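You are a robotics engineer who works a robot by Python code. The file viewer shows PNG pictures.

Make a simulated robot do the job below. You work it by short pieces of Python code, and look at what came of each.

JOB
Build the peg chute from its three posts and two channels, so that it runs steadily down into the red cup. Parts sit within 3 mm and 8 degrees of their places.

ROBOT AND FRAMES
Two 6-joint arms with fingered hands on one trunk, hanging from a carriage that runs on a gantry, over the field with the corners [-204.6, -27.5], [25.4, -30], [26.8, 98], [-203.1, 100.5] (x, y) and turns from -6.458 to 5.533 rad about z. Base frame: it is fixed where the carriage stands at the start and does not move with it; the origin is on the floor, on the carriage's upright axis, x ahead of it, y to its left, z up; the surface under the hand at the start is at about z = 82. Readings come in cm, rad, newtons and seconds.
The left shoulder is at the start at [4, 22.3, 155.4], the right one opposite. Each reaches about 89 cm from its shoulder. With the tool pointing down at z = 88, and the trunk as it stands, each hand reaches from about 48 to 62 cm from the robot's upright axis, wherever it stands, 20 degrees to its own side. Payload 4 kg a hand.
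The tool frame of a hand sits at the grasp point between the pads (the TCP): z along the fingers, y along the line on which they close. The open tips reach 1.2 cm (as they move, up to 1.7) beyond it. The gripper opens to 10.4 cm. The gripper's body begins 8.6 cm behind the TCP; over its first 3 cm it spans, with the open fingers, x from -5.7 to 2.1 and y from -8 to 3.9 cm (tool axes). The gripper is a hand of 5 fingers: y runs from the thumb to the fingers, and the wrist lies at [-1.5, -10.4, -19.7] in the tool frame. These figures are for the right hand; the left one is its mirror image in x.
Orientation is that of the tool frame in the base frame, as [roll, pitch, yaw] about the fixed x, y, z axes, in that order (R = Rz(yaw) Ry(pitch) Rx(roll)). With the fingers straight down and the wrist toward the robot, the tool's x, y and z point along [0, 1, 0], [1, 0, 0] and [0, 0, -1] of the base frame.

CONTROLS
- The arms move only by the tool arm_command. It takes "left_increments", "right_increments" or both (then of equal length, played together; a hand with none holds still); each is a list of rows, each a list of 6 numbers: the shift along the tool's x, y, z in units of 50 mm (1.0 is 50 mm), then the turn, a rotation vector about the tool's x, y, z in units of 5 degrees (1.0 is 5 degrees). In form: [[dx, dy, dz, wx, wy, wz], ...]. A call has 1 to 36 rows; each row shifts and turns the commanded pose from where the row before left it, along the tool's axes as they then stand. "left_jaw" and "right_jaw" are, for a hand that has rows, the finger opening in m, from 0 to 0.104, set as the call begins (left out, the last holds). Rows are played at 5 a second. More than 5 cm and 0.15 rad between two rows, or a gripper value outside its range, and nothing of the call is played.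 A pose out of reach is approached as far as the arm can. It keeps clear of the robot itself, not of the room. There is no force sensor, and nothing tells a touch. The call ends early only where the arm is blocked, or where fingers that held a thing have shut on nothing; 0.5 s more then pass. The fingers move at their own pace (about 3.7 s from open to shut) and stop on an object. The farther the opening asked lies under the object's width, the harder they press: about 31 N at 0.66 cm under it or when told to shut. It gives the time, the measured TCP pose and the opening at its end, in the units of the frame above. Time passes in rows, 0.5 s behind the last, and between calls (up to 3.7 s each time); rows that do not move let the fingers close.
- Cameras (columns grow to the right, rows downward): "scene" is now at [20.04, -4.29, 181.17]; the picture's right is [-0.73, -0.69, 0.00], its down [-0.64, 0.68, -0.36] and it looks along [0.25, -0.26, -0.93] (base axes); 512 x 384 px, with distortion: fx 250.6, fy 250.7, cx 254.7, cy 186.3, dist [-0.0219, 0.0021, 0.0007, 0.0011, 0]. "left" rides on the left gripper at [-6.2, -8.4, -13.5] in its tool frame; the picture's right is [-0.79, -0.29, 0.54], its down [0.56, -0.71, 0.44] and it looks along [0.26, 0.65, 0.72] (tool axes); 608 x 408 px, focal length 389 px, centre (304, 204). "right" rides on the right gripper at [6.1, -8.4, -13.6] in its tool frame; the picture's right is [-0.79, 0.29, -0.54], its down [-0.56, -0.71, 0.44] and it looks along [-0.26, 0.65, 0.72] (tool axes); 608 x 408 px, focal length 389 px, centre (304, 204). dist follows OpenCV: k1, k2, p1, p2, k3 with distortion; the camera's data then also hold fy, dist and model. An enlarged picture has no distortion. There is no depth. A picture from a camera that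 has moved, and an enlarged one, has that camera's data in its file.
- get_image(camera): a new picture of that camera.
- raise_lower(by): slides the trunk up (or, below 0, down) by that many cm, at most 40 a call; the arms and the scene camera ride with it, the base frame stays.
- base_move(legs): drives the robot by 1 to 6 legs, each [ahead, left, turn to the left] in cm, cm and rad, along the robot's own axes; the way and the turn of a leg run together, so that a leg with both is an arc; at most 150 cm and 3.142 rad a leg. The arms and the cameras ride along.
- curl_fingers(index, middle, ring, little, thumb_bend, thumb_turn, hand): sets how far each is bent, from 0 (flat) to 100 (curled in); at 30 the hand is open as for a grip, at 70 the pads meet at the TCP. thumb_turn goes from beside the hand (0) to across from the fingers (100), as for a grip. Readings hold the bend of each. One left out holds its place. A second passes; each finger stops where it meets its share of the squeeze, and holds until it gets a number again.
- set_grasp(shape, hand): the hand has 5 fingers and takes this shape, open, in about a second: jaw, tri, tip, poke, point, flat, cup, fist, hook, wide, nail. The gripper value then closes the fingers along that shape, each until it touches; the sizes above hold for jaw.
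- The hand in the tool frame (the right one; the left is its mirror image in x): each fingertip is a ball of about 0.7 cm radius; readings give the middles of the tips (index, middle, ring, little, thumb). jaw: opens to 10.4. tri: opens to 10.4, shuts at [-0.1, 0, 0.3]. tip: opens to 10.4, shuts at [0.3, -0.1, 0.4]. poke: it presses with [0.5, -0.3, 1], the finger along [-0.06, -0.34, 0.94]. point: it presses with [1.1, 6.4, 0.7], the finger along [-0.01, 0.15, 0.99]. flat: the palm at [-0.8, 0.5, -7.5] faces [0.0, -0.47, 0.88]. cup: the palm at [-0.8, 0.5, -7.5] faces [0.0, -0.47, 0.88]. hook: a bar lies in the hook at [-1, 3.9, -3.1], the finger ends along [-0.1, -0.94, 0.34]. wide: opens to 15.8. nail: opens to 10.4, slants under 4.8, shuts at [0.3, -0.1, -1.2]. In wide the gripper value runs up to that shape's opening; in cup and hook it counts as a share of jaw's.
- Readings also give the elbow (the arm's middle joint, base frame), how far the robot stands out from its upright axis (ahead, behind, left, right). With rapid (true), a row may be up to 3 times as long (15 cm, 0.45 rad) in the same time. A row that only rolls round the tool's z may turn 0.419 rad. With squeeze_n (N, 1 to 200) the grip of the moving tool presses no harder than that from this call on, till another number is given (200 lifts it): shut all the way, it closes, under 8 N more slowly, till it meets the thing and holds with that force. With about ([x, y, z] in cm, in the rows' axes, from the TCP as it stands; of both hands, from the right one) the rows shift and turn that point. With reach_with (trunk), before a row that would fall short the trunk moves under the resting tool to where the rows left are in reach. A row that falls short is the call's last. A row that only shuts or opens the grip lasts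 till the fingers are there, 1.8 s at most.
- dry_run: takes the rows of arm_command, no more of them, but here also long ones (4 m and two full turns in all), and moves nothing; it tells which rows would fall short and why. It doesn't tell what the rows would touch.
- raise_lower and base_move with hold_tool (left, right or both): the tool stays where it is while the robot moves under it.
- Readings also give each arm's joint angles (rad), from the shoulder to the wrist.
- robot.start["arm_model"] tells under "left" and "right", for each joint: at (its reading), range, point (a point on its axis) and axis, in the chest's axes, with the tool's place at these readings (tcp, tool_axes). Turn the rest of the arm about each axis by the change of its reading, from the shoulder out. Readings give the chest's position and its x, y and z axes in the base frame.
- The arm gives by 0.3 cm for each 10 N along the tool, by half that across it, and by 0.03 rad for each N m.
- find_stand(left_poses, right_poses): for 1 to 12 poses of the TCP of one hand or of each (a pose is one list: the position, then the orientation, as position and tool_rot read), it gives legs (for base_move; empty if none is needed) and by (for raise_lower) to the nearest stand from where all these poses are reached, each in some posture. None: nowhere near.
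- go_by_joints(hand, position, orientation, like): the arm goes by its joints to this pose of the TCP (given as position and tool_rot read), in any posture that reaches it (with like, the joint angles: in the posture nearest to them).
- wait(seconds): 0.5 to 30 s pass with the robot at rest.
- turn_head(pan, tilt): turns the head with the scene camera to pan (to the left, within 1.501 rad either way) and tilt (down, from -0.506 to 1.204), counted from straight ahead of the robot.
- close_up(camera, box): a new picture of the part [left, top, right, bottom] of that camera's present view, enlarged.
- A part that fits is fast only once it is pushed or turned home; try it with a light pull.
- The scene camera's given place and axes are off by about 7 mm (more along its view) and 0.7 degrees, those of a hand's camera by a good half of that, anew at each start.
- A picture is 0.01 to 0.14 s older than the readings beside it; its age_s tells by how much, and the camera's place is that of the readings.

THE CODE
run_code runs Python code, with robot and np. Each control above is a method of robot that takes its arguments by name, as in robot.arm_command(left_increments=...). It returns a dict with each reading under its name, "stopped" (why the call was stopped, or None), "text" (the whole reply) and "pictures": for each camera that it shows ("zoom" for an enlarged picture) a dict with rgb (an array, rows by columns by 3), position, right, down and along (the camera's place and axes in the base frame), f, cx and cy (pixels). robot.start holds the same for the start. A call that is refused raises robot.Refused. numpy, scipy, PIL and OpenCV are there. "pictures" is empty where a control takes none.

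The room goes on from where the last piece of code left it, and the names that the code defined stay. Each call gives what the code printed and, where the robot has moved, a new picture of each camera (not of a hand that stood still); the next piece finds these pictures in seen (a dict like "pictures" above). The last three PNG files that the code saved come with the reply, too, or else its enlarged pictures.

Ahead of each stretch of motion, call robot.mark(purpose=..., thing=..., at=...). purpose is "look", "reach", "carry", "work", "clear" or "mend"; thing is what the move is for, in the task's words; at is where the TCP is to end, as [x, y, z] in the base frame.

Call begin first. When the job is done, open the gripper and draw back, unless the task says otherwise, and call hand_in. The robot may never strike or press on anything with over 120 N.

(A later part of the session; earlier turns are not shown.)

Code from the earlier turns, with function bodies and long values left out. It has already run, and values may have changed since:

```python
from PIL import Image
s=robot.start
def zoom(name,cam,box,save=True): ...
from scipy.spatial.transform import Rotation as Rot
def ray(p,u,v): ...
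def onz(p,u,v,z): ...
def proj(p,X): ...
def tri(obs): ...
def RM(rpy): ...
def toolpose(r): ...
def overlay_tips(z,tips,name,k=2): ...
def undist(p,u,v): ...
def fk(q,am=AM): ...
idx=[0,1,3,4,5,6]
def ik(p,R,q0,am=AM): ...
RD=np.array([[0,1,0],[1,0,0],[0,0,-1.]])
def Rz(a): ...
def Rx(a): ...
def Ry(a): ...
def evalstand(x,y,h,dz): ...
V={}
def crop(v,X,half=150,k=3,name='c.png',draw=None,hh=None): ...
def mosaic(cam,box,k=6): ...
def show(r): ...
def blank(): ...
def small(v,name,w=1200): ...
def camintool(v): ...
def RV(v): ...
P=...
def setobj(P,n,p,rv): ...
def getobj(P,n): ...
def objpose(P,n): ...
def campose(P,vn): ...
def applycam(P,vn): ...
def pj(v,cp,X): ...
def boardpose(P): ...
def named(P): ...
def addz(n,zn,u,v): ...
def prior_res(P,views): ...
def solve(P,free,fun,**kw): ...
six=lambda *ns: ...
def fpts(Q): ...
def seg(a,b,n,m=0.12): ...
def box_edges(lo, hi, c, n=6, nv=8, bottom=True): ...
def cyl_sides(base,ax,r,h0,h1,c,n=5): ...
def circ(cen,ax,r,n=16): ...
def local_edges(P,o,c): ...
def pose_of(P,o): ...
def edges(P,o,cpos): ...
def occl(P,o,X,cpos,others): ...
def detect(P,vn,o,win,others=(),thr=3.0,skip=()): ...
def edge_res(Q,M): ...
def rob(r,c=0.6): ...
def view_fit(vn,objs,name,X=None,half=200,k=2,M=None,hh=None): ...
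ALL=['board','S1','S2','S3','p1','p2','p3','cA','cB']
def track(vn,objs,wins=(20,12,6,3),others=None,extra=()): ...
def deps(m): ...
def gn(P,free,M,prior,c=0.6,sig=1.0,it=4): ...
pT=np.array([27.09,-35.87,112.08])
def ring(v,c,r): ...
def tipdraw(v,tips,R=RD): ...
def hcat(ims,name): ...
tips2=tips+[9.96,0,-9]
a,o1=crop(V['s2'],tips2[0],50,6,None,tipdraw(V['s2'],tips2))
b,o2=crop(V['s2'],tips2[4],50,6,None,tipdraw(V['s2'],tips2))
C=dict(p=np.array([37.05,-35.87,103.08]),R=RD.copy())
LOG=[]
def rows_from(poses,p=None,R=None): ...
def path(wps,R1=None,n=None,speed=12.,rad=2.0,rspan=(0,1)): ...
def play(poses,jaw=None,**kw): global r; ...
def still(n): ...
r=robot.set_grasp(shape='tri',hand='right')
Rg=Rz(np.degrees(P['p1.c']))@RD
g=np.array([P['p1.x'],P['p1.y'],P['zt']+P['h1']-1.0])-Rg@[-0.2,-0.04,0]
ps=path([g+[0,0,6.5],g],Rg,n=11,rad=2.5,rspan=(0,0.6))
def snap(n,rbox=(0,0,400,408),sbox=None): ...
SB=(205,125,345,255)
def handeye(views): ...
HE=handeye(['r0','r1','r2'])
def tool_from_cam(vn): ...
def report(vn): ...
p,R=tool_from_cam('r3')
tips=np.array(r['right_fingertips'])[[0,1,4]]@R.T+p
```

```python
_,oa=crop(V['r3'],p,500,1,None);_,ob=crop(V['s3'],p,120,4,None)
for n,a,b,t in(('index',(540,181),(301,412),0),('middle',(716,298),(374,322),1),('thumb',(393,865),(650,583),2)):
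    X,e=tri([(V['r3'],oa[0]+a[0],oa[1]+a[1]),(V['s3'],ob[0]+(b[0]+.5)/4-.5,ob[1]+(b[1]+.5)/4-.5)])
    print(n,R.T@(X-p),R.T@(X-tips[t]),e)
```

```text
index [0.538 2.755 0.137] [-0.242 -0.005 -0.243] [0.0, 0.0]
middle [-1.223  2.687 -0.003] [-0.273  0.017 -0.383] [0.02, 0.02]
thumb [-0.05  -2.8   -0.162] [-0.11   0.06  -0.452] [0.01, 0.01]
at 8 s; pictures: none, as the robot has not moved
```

```python
g=C['p']+C['R']@[0.22,0,0.05]
robot.mark(purpose='reach',thing='tall post',at=g.tolist())
play([(g,C['R'])]*6,jaw=0.0,squeeze_n=15);show(r)
snap('4',sbox=SB)
track('r4',['board','p3','cA','cB'],others=ALL);track('s4',['board','S1','S2','S3','p3','cA','cB'],(3,2));report('r4')
P0=dict(P)
def set_world(o,p,R):
    z=R[:,2];ax=np.cross([0,0,1.],z);an=np.arctan2(np.linalg.norm(ax),z[2]);ab=ax/max(np.linalg.norm(ax),1e-12)*an
    Rc=RV(ab).T@R;setobj(P,o,p-[0,0,P['zt']],[ab[0],ab[1],np.arctan2(Rc[1,0],Rc[0,0])])
def fitobj(o,views,wins=(30,20,12,6,3,2),others=ALL,skip=()):
    for win in wins:
        M=[m for m in(detect(P,vn,o,win if vn[0]=='r' else max(1.5,win/5),others,skip=skip) for vn in views) if m]
        sd=gn(P,six(o),M,lambda Q:np.zeros(1),c=max(0.5,win/5),it=4)
    p,R=objpose(P,o)
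    print(o,'pos',p,'rot deg',np.degrees([P[o+'.'+a] for a in'abc']),'n',[(len(e),np.median(abs(e)).round(2)) for e in edge_res(P,M)],'sd',np.array(list(sd.values())))
    return p,R
def inhand(o,vn):
    p,R=tool_from_cam(vn);po,Ro=objpose(P,o);H=(R.T@(po-p),R.T@Ro)
    print('in hand',H[0],np.degrees(Rot.from_matrix(RD@H[1]).as_rotvec()));return H
fitobj('p1',['r4','s4']);H=inhand('p1','r4')
view_fit('r4',['p1'],'o1.png',half=600,k=1,hh=450,X=C['p']-[0,0,3]);view_fit('s4',['p1'],'o2.png',half=120,k=4)
```

```text
t 9.8 stopped None cmd [ 44.096 -41.335  94.302] read-cmd [ 0.084 -0.025 -0.202] rot [ 0.002 -0.    -0.002] w 1.09 chest [10.03, 0.14, 146.36]
stopped None
clock 9.8
right_position [44.18, -41.36, 94.1]
right_tool_rot [3.141, -0.002, 1.679]
right_gripper_width 1.09
right_bend [66.0, 66.0, 97.0, 97.0, 64.0, 100.0]
right_fingertips [[0.66, 1.11, 0.41], [-1.04, 1.25, 0.31], [-2.56, -0.73, -5.8], [-4.2, -0.95, -6.36], [-0.05, -1.52, 0.29]]
right_joint angles [-0.534, 0.682, 0.0, 1.977, 0.452, -0.73, 0.222]
right_elbow [2.93, -43.96, 121.6]
left_position [59.21, 42.45, 107.31]
chest position [10.03, 0.14, 146.36]
r4 n 378 med 0.23 [ 0.024  0.002 -0.146  0.001 -0.002 -0.   ]
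s4 n 752 med 0.1 [ 0.004  0.005 -0.011 -0.     0.     0.   ]
r4 tool by camera [ 44.003 -41.422  94.211] - cmd [-0.092 -0.087 -0.091] [-0.001  0.001 -0.003]
p1 pos [ 43.848 -42.147  82.446] rot deg [-1.394  0.195  8.401] n [(86, np.float64(0.1)), (96, np.float64(0.34))] sd [0.005 0.004 0.013 0.    0.001 0.002]
in hand [-0.695 -0.216 11.766] [-1.309  0.288  2.273]
at 10 s; pictures: scene, right, o1.png, o2.png
```

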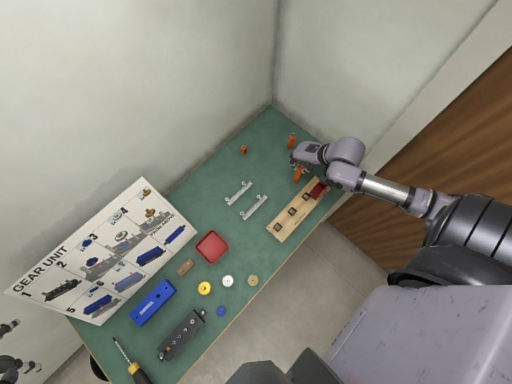

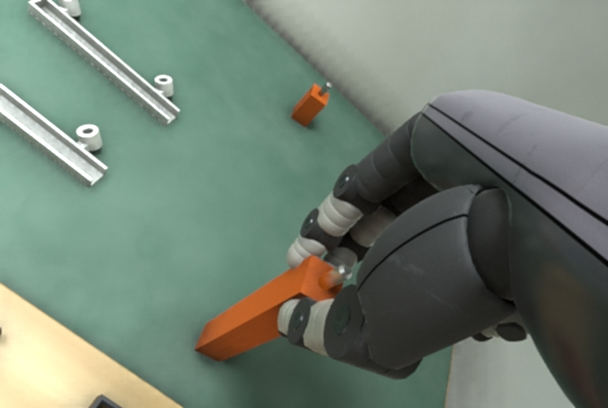

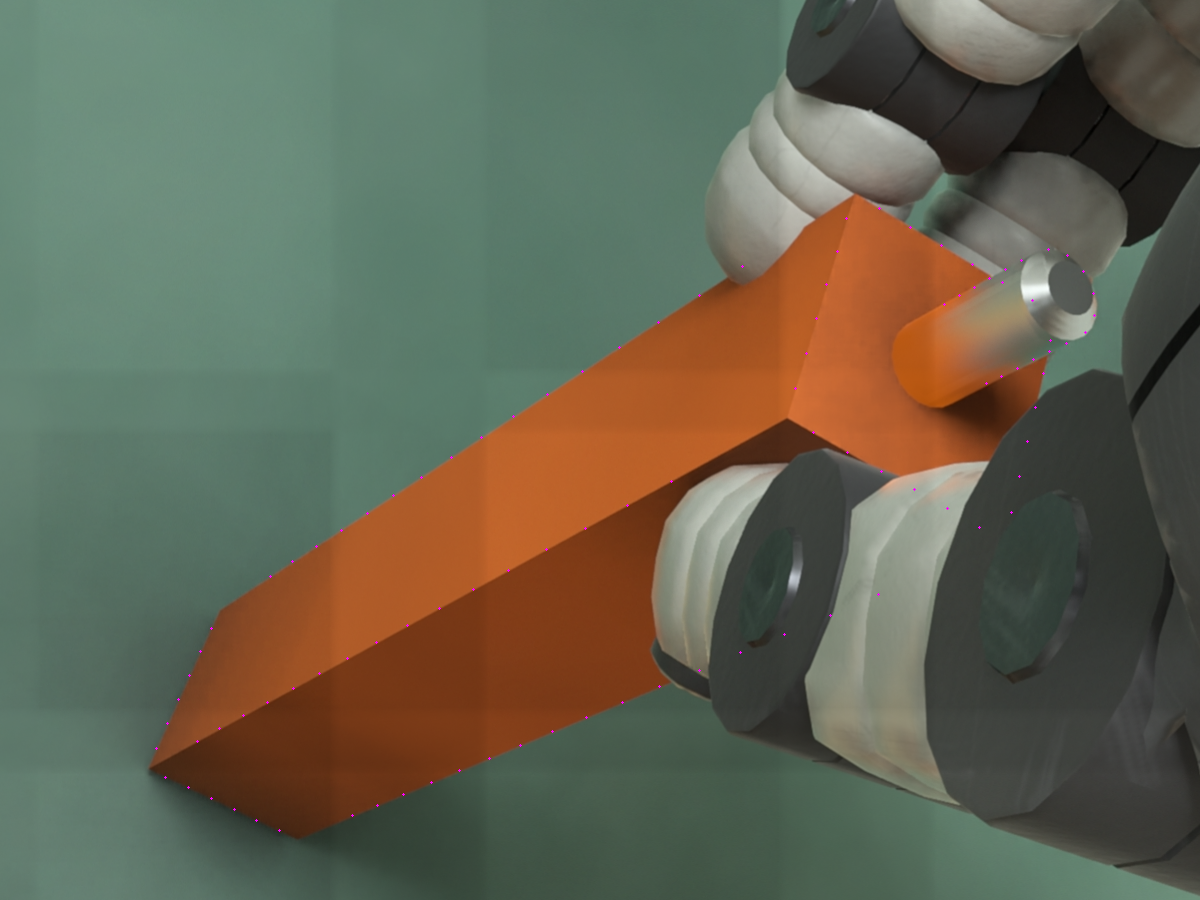

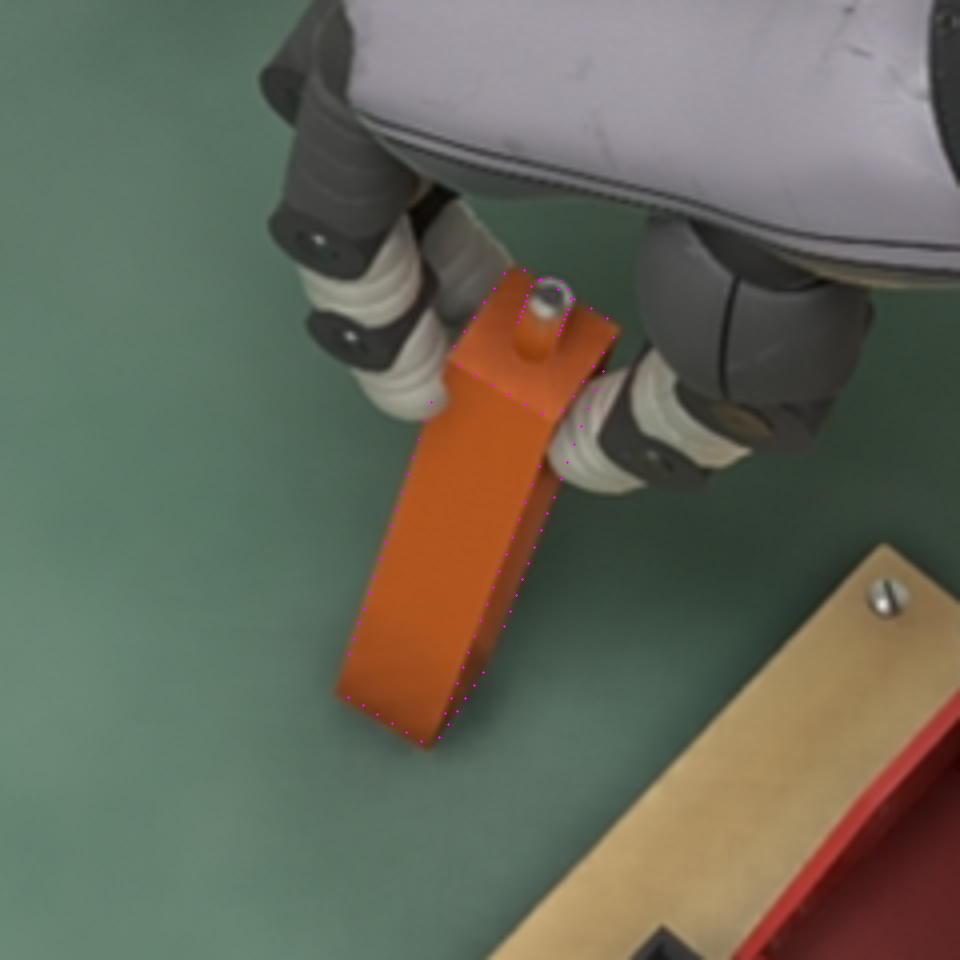

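```python
def socket(i,dz=0.):
    p,R=boardpose(P);return p+R@[0,(2-i)*P['d'],dz],R
def cmd_for(po,Ro,H,vn):
    Rt=Ro@H[1].T;pt=po-Rt@H[0]
    p,R=tool_from_cam(vn);c=V[vn]['cmd']
    return pt-(p-c['p']),(R@c['R'].T).T@Rt
g,Rg=cmd_for(*socket(1,P['sh']+0.5),H,'r4');print(g)
robot.mark(purpose='carry',thing='tall post',at=(g-[0,0,1.9]).tolist())
ps=path([C['p']+[0,0,5],g+[0,0,2.3],g],Rg,n=14,rad=[3,2.3],rspan=(0.15,0.9))
print(robot.dry_run(right_increments=rows_from(ps))['text'])
play(ps+still(1));show(r)
```

```text
[ 37.29  -22.897  97.022]
right hand would fall short: row 11, 12, 13 (row 11: the arm would meet the robot's body; short by 0.4 cm and 0.0 rad; the last pose is in reach with the trunk moved by 10.0 cm; with reach_with the robot looks for a place from which the rows are in reach)
right fingertips at the last pose, as now bent (base frame): [[38.4, -22.4, 96.7], [38.4, -24.0, 96.6], [36.4, -25.6, 102.8], [36.0, -27.2, 103.3], [35.7, -22.9, 96.7]]
Traceback (most recent call last):
  File "code19", line 12, in <module>
    play(ps+still(1));show(r)
    ~~~~^^^^^^^^^^^^^
  File "code15", line 31, in play
    r=robot.arm_command(**a);C['p'],C['R']=poses[-1][0].copy(),poses[-1][1].copy()
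Refused: row 15 steps farther than a row can; nothing moved
at 10 s; pictures: scene
```

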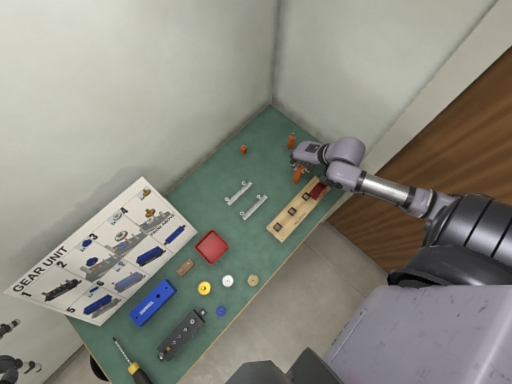

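```python
def hold(ps,n): return ps+[ps[-1]]*n
def dry(poses):
    return robot.dry_run(right_increments=rows_from(poses))['text'].split('\n')[0]
for off in([0,3,0],[0,5,0],[2,5,0]):
    off=np.array(off,float);print(off)
    for k,(p_,R_) in dict(s1h=(g+[0,0,4],Rg),s1=(g-[0,0,2.5],Rg),p2=([55.3,-52,89],Rz(-35.6)@RD),p3=([67.5,-37.4,85.2],Rz(12)@RD),cA=([48.2,-23,83],RD),cB=([56.2,-23,83],RD),up=([35.2,-27,99],Rx(26.6)@RD),lo=([35.2,-35,89],Rx(26.6)@RD)).items():
        q,e,m=ik(np.array(p_)-off-[10,0,146.4],R_,r['right_joint angles'])
        print('  ',k,q[idx].round(2),round(e,2),dry([(np.array(p_)-off,R_)])[:130])
```

```text
[0. 3. 0.]
   s1h [-0.63 -0.09  2.43 -0.04 -1.15 -0.02] 0.0 every row is in reach
   s1 [-0.64 -0.07  2.22 -0.04 -0.93  0.01] 0.0 every row is in reach
   p2 [ 0.01  0.5   1.29  0.11 -0.78  0.69] 0.0 every row is in reach
   p3 [ 0.44  0.28  0.84  0.63 -0.74 -0.6 ] 0.0 every row is in reach
   cA [-0.25 -0.03  1.61 -0.03 -0.71 -0.  ] 0.0 every row is in reach
   cB [-0.03 -0.02  1.39 -0.03 -0.72  0.01] 0.0 every row is in reach
   up [-0.93  0.81  2.26  0.52 -0.43  0.64] 0.0 every row is in reach
   lo [-0.74  0.8   1.86  1.29 -0.36 -0.12] 0.0 every row is in reach
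[0. 5. 0.]
   s1h [-0.65  0.06  2.42  0.01 -1.12  0.11] 0.0 every row is in reach
   s1 [-0.65  0.04  2.21  0.   -0.91  0.1 ] 0.0 every row is in reach
   p2 [ 0.03  0.53  1.24  0.16 -0.75  0.66] 0.0 every row is in reach
   p3 [ 0.48  0.32  0.77  0.69 -0.73 -0.67] 0.0 every row is in reach
   cA [-0.26  0.03  1.61  0.02 -0.71  0.  ] 0.0 every row is in reach
   cB [-0.03  0.02  1.39  0.03 -0.72 -0.01] 0.0 every row is in reach
   up [-0.98  0.92  2.21  0.45 -0.31  0.78] 0.0 every row is in reach
   lo [-0.74  0.87  1.82  1.46 -0.33 -0.23] 0.0 every row is in reach
[2. 5. 0.]
   s1h [-0.73  0.06  2.45  0.   -1.07  0.12] 0.0 every row is in reach
   s1 [-0.71  0.04  2.24 -0.   -0.87  0.1 ] 0.0 every row is in reach
   p2 [-0.05  0.56  1.3   0.17 -0.75  0.7 ] 0.0 every row is in reach
   p3 [ 0.38  0.33  0.92  0.68 -0.76 -0.61] 0.0 every row is in reach
   cA [-0.31  0.03  1.65  0.02 -0.69  0.  ] 0.0 every row is in reach
   cB [-0.08  0.02  1.45  0.03 -0.72 -0.  ] 0.0 every row is in reach
   up [-1.07  0.94  2.2   0.29 -0.23  0.93] 0.0 every row is in reach
   lo [-0.81  0.91  1.84  1.54 -0.27 -0.3 ] 0.0 every row is in reach
at 10 s; pictures: scene
```

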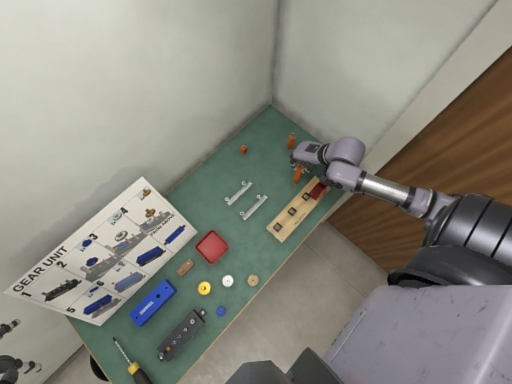

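```python
robot.mark(purpose='carry',thing='tall post',at=(g-[0,0,1.9]).tolist())
g1=g+[0,-3,0.3]
ps=path([C['p']+[0,0,4.5],g1],Rg,n=12,rad=3.5,rspan=(0.15,0.95))
print(dry(ps));play(ps)
r=robot.base_move(legs=[[0,3,0]]);show(r)
snap('5',sbox=SB)
dbase=V['s5']['given']['position']-V['s4']['given']['position'];print(dbase)
C['p']=C['p']+dbase;V['r5']['cmd']=dict(C);V['s5']['cmd']=dict(C)
small(V['r5'],'o1.png');small(V['s5'],'o2.png')
```

```text
every row is in reach
t 12.6 stopped None cmd [ 37.29  -25.897  97.322] read-cmd [-0.02  -0.103 -0.082] rot [-0.005 -0.001  0.001] w 0.98 chest [10.03, 0.14, 146.36]
stopped None
clock 13.7
right_position [37.17, -22.92, 97.34]
right_tool_rot [3.136, -0.021, 1.522]
right_gripper_width 0.98
right_bend [66.0, 66.0, 100.0, 100.0, 64.0, 100.0]
right_fingertips [[0.69, 1.1, 0.43], [-1.04, 1.25, 0.31], [-2.67, -0.31, -6.52], [-4.27, -0.79, -7.08], [0.0, -1.62, 0.31]]
right_joint angles [-0.637, -0.072, 0.0, 2.309, -0.038, -1.019, 0.0]
right_elbow [-4.11, -16.81, 117.03]
left_position [59.15, 45.61, 107.32]
chest position [10.02, 3.0, 146.44]
[0.   3.02 0.01]
at 14 s; pictures: scene, right, left, o1.png, o2.png
```

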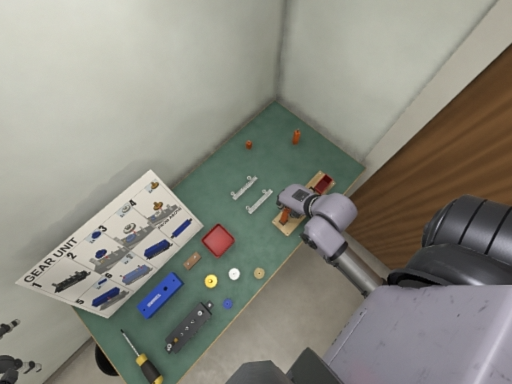

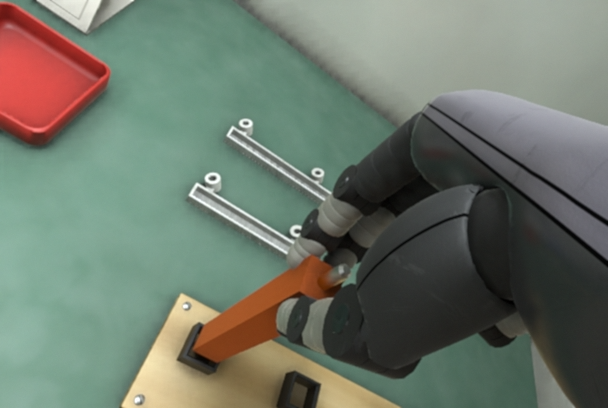

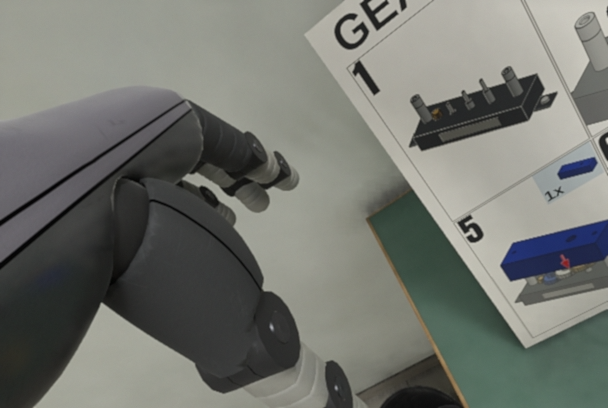

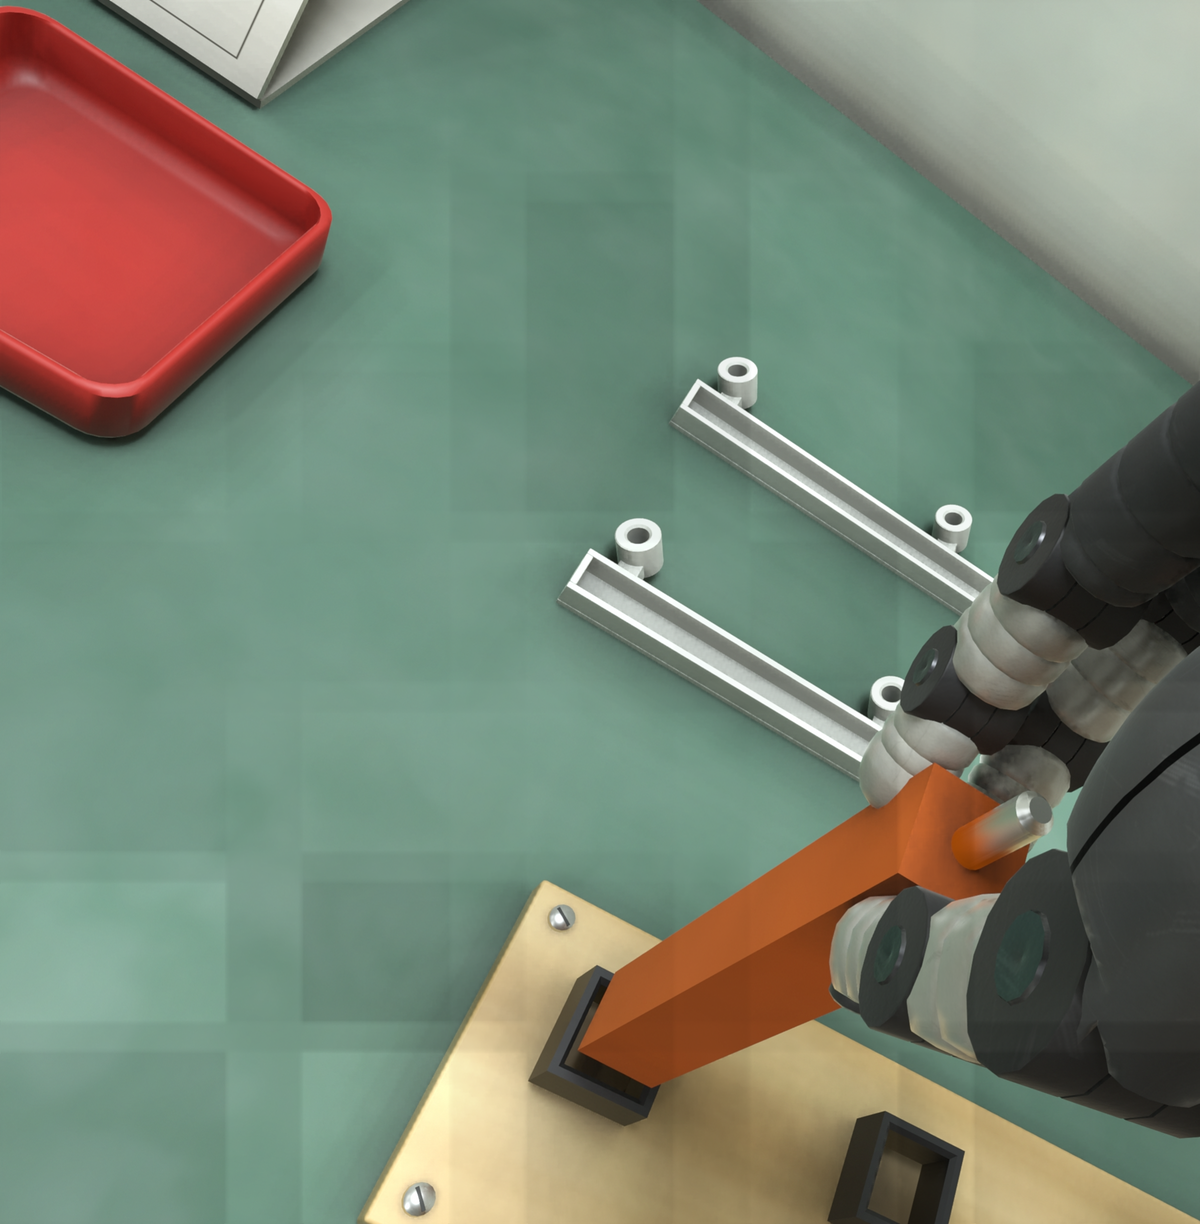

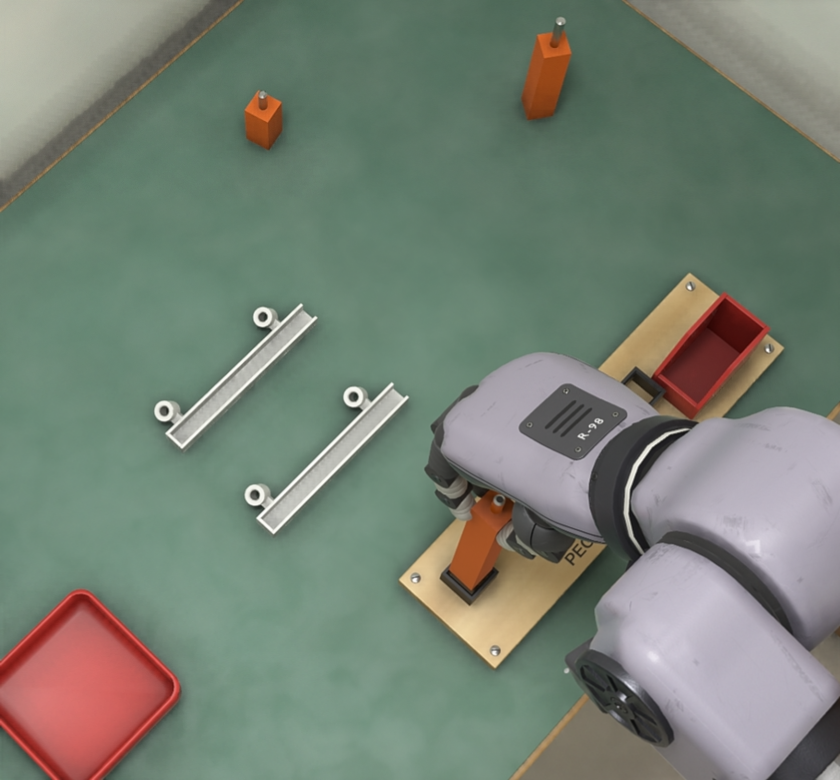

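```python
def put_held(o,H,vn):
    p,R=tool_from_cam(vn);set_world(o,p+R@H[0],R@H[1])
def err_to(o,tp,tR):
    p,R=objpose(P,o);print('offset',p-tp,'rot deg',np.degrees(Rot.from_matrix(R@tR.T).as_rotvec()))
put_held('p1',H,'r5')
track('r5',['board','S1','S2','cA','cB'],others=ALL);track('s5',['board','S1','p2','p3','cA','cB'],(3,2),others=ALL);report('r5')
put_held('p1',H,'r5');fitobj('p1',['r5']);err_to('p1',*socket(1,P['sh']));fitobj('p1',['r5','s5'],(6,3,2));H=inhand('p1','r5');err_to('p1',*socket(1,P['sh']))
view_fit('r5',['p1','S1'],'o1.png',half=250,k=2,X=socket(1,2)[0]);view_fit('s5',['p1','S1'],'o2.png',half=80,k=6)
```

```text
r5 n 507 med 0.17 [ 0.035 -0.079 -0.017  0.001 -0.    -0.001]
s5 n 673 med 0.1 [ 0.     0.007 -0.014 -0.     0.     0.   ]
r5 tool by camera [ 37.302 -22.938  97.272] - cmd [ 0.012 -0.061 -0.06 ] [-0.004  0.001  0.002]
p1 pos [ 37.071 -23.324  85.477] rot deg [-0.001  0.207 -1.931] n [(86, np.float64(0.17))] sd [0.006 0.006 0.02  0.001 0.001 0.002]
offset [0.057 0.074 0.826] rot deg [-0.004  0.207 -1.138]
p1 pos [ 37.07  -23.324  85.479] rot deg [-0.     0.207 -1.935] n [(86, np.float64(0.17)), (94, np.float64(0.15))] sd [0.005 0.004 0.013 0.    0.001 0.002]
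in hand [-0.634 -0.267 11.782] [-1.159  0.476  0.84 ]
offset [0.056 0.075 0.827] rot deg [-0.002  0.207 -1.141]
at 14 s; pictures: o1.png, o2.png
```

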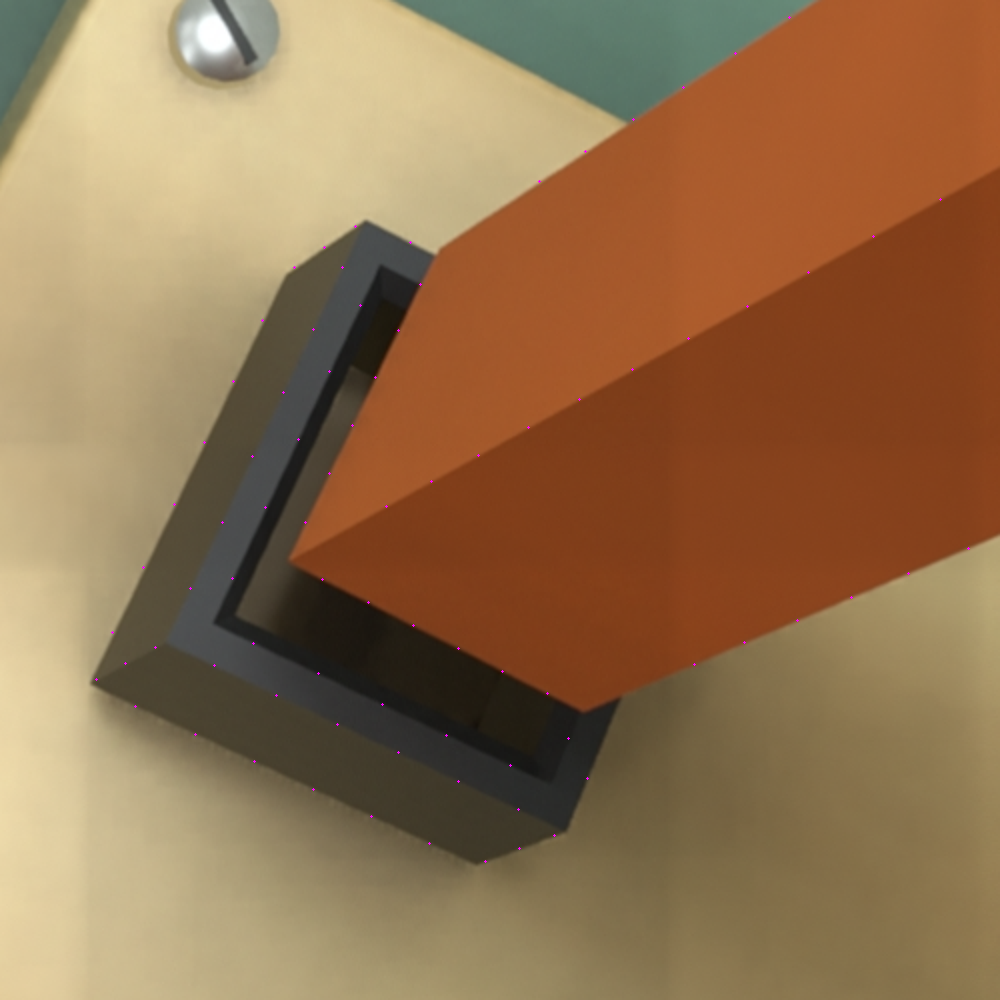

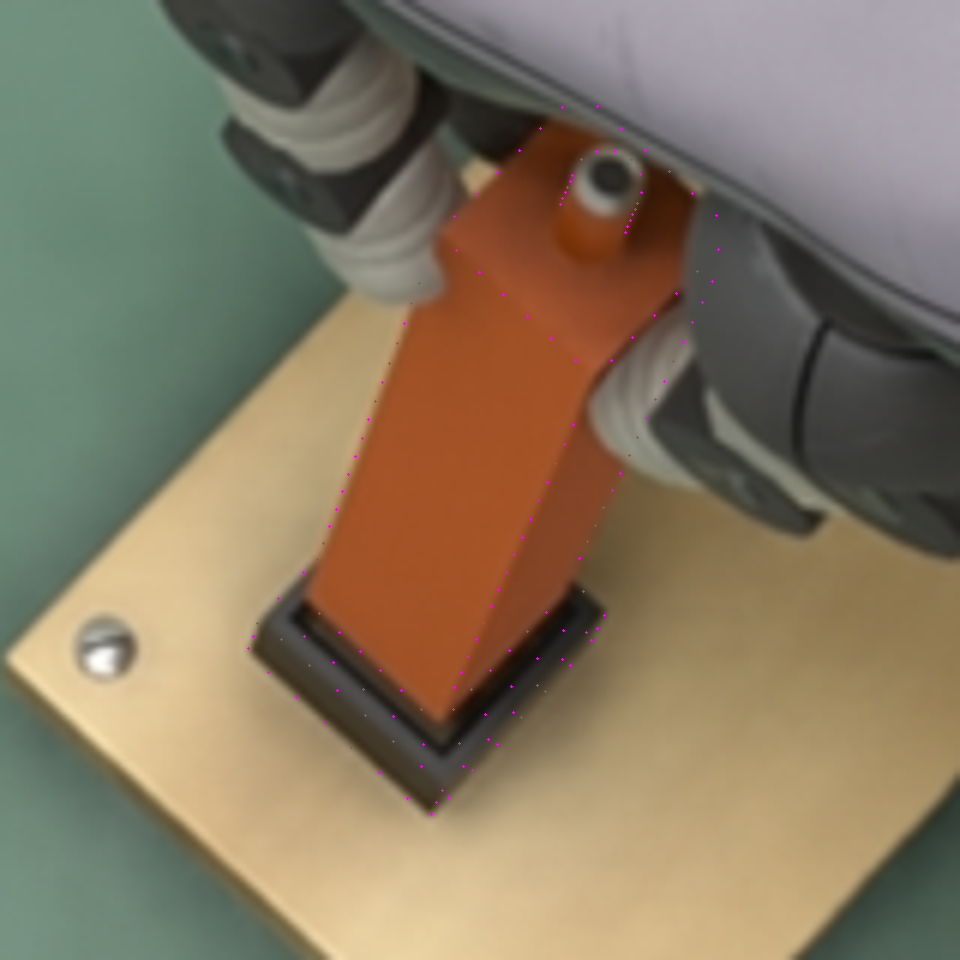

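```python
g,Rg=cmd_for(*socket(1,0),H,'r5')
robot.mark(purpose='carry',thing='tall post',at=g.tolist())
up=lambda z: np.array([0,0,z])
play([(g+up(z),Rg) for z in(1.95,1.65,1.35,1.05,0.7,0.35,0.1,0.0)]);show(r)
def measure(n,o,target,robjs,sobjs,rbox=(100,100,400,408),sbox=SB,wins=(30,20,12,6,3,2),held=True):
    global H
    snap(n,rbox,sbox)
    if held: put_held(o,H,'r'+n)
    track('r'+n,robjs,others=ALL);track('s'+n,sobjs,(3,2),others=ALL);report('r'+n)
    if held: put_held(o,H,'r'+n)
    fitobj(o,['r'+n,'s'+n],wins)
    H=inhand(o,'r'+n);err_to(o,*target);V['r'+n]['obj']=(o,objpose(P,o))
measure('6','p1',socket(1),['board','S1','S2','cA','cB'],['board','S1','p2','p3','cA','cB'])
view_fit('r6',['p1','S1'],'o1.png',half=600,k=1,hh=450,X=C['p']-up(4))
```

```text
t 15.5 stopped None cmd [ 37.184 -22.948  95.095] read-cmd [-0.074 -0.062 -0.095] rot [-0.004  0.006 -0.003] w 0.7 chest [10.02, 2.98, 146.44]
stopped None
clock 15.5
right_position [37.11, -23.01, 95.0]
right_tool_rot [3.138, -0.02, 1.538]
right_gripper_width 0.7
right_bend [63.0, 72.0, 100.0, 100.0, 66.0, 100.0]
right_fingertips [[0.69, 1.31, 0.46], [-1.04, 0.4, -0.03], [-2.67, -0.31, -6.52], [-4.27, -0.79, -7.08], [0.08, -1.29, 0.25]]
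right_joint angles [-0.641, -0.051, 0.0, 2.236, -0.021, -0.944, 0.002]
right_elbow [-4.32, -17.48, 117.19]
left_position [59.16, 45.59, 107.3]
chest position [10.02, 2.98, 146.44]
r6 n 477 med 0.19 [ 0.009  0.017 -0.073  0.     0.    -0.002]
s6 n 677 med 0.11 [ 0.002  0.002 -0.013  0.     0.     0.   ]
r6 tool by camera [ 37.172 -23.057  94.993] - cmd [-0.012 -0.109 -0.103] [-0.004  0.005 -0.003]
p1 pos [ 37.354 -23.37   83.023] rot deg [ 0.665 -1.676  0.678] n [(8, np.float64(0.18)), (49, np.float64(0.48))] sd [0.033 0.031 0.026 0.003 0.003 0.006]
in hand [-0.546  0.143 11.962] [-0.455 -1.405  2.584]
offset [ 0.34   0.029 -0.218] rot deg [ 0.643 -1.685  1.471]
at 16 s; pictures: scene, right, o1.png
```

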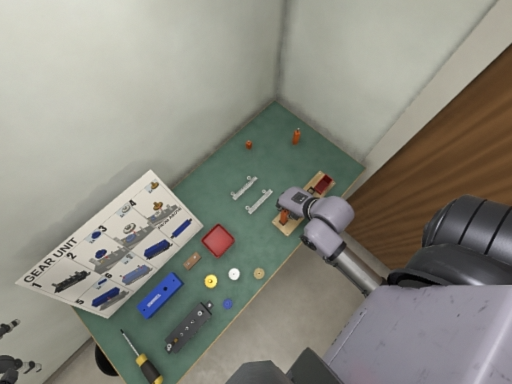

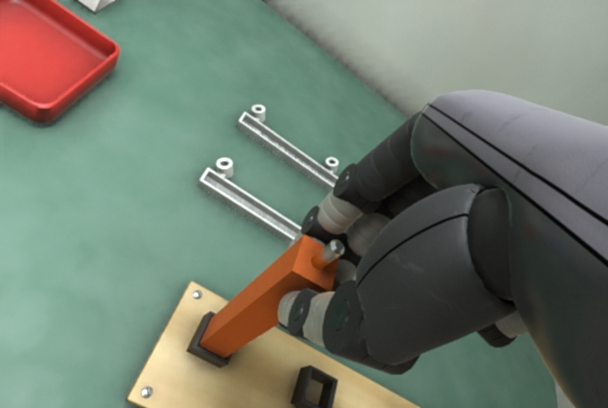

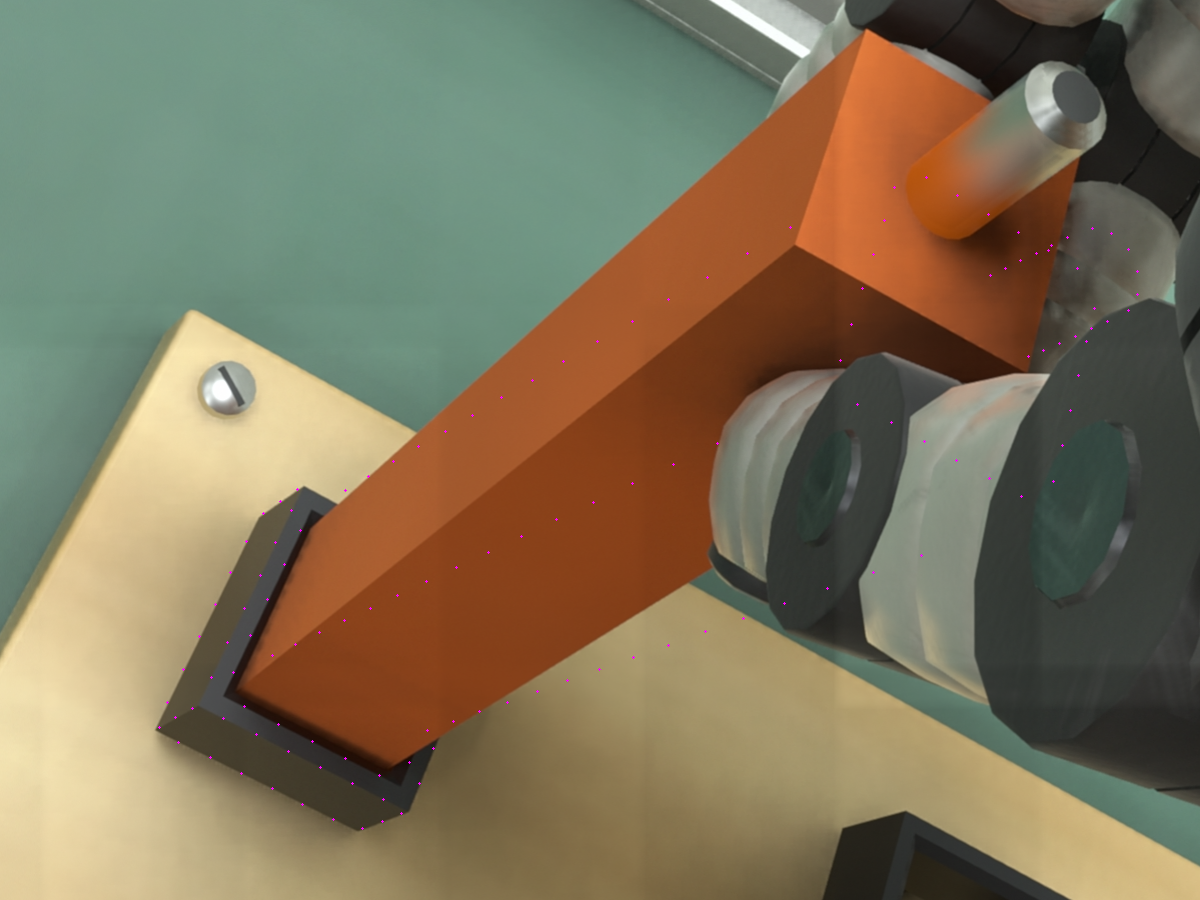

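```python
def init_pts(o,obs):
    p0,R0=objpose(P,o);x0=np.array([P[k] for k in six(o)])
    def f(Q):
        D=named(Q)
        return np.r_[np.concatenate([pj(V[vn],campose(Q,vn),D[n][None])[0]-[u,v] for vn,n,u,v in obs]),(np.array([Q[k] for k in six(o)])-x0)/[1,1,1,.05,.05,.05]]
    solve(P,six(o),f)
_,oa=crop(V['r6'],C['p']-up(4),600,1,None,hh=450)
set_world('p1',*socket(1,0.8))
init_pts('p1',[('r6',n,u+oa[0],v+oa[1]) for n,u,v in(('P1tpp',866,29),('P1tmp',794,245),('P1tmm',1028,372),('P1pin',1076,97))])
fitobj('p1',['r6','s6'],(20,12,6,3,2));H=inhand('p1','r6');err_to('p1',*socket(1))
view_fit('r6',['p1','S1'],'o1.png',half=600,k=1,hh=450,X=C['p']-up(4));view_fit('s6',['p1','S1'],'o2.png',half=80,k=6);view_fit('r6',['p1','S1'],'o3.png',half=180,k=3,X=socket(1,1.5)[0])
```

```text
p1 pos [ 37.001 -23.428  83.73 ] rot deg [-3.302  1.542 -0.273] n [(85, np.float64(0.22)), (88, np.float64(0.26))] sd [0.017 0.01  0.013 0.001 0.002 0.002]
in hand [-0.602 -0.205 11.252] [-4.471  1.734  1.61 ]
offset [-0.012 -0.029  0.489] rot deg [-3.295  1.557  0.52 ]
at 16 s; pictures: o1.png, o2.png, o3.png
```

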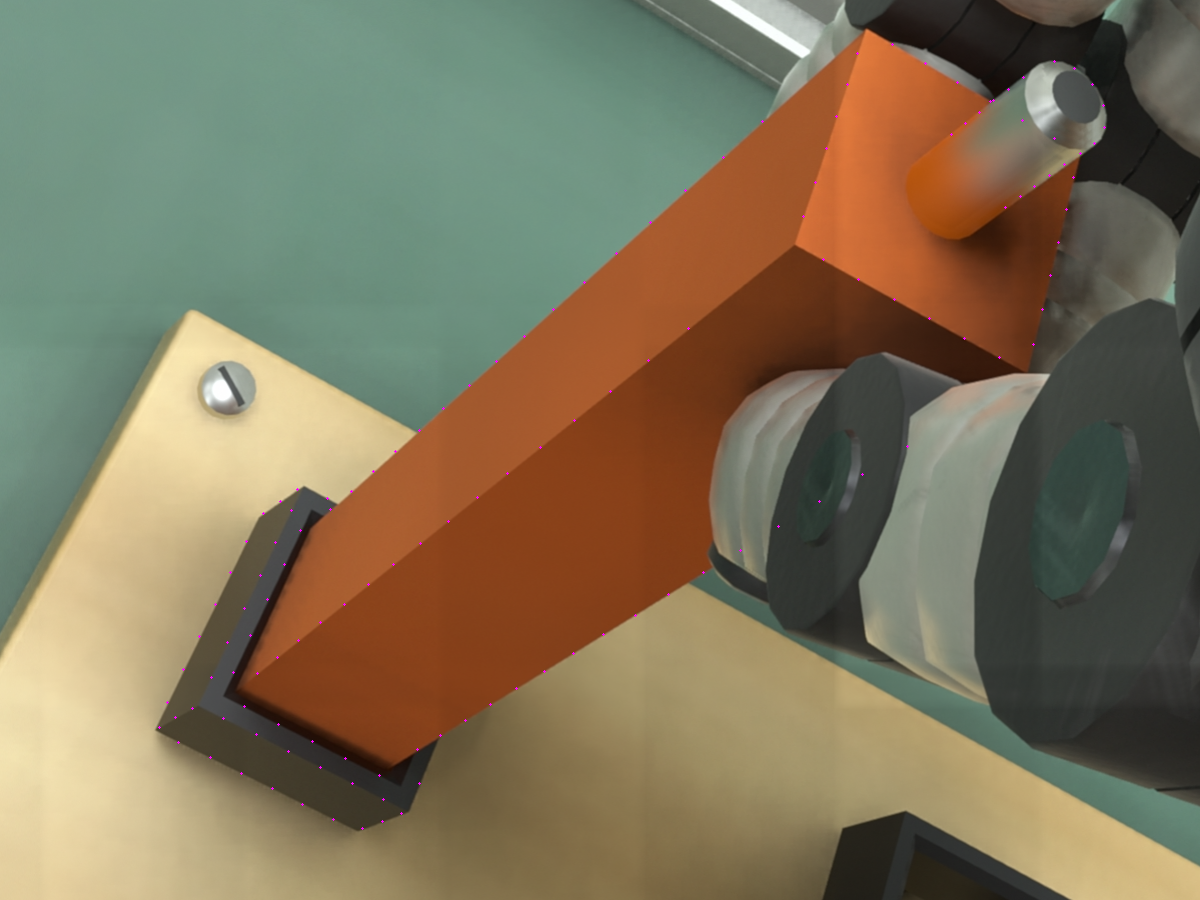

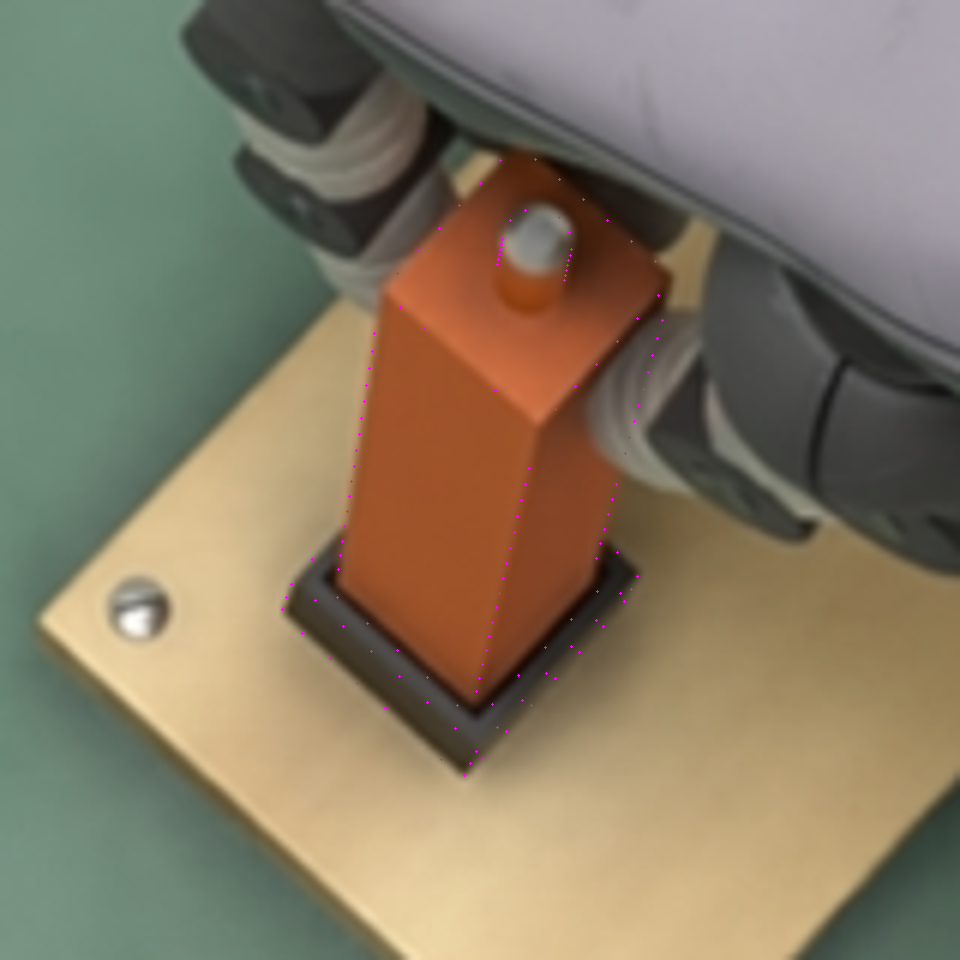

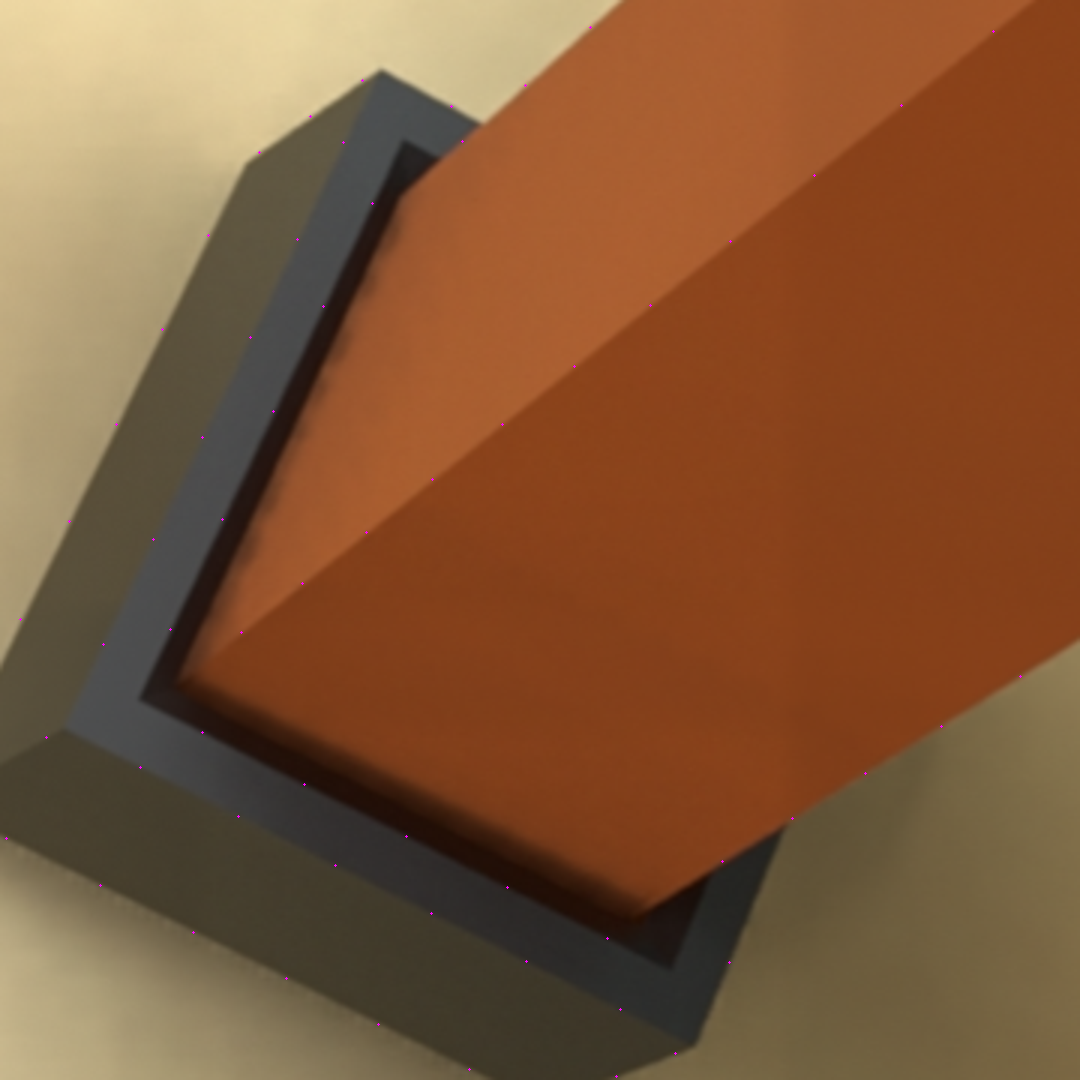

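```python
g,Rg=cmd_for(*socket(1,0),H,'r6')
robot.mark(purpose='work',thing='tall post',at=(g-up(0.2)).tolist())
ps=path([g+up(0.5)],Rg,n=3)+[(g+up(z),Rg) for z in(0.4,0.2,0.0,-0.2)]
print(dry(ps))
play(ps,jaw=0.0,squeeze_n=25);show(r)
measure('7','p1',socket(1),['board','S1','S2','cA','cB'],['board','S1','p2','p3','cA','cB'],wins=(60,40,30,20,12,6,3,2))
view_fit('r7',['p1','S1'],'o1.png',half=600,k=1,hh=450,X=C['p']-up(4))
```

```text
every row is in reach
t 17.2 stopped None cmd [ 36.891 -23.567  94.41 ] read-cmd [ 0.019 -0.183  0.12 ] rot [-0.002  0.     0.002] w 0.36 chest [10.02, 2.97, 146.45]
stopped None
clock 17.2
right_position [36.91, -23.75, 94.53]
right_tool_rot [3.107, -0.081, 1.535]
right_gripper_width 0.36
right_bend [62.0, 73.0, 100.0, 100.0, 66.0, 100.0]
right_fingertips [[0.73, 1.53, 0.58], [-1.06, -0.1, -0.2], [-2.67, -0.31, -6.52], [-4.27, -0.79, -7.08], [0.02, -1.08, 0.19]]
right_joint angles [-0.675, 0.052, 0.0, 2.222, 0.068, -0.862, 0.087]
right_elbow [-5.39, -20.8, 117.74]
left_position [59.16, 45.57, 107.29]
chest position [10.02, 2.97, 146.45]
r7 n 456 med 0.18 [ 0.09  -0.076  0.032  0.001  0.     0.   ]
s7 n 678 med 0.1 [ 0.     0.006 -0.013 -0.     0.     0.   ]
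r7 tool by camera [ 37.045 -23.766  94.588] - cmd [ 0.155 -0.199  0.178] [-0.001  0.001 -0.001]
p1 pos [ 37.003 -23.402  83.358] rot deg [0.552 1.498 0.31 ] n [(82, np.float64(0.23)), (86, np.float64(0.21))] sd [0.016 0.009 0.012 0.001 0.002 0.002]
in hand [-0.554 -0.437 11.213] [-4.107  3.552  2.528]
offset [-0.01  -0.003  0.117] rot deg [0.567 1.493 1.103]
at 17 s; pictures: scene, right, o1.png
```

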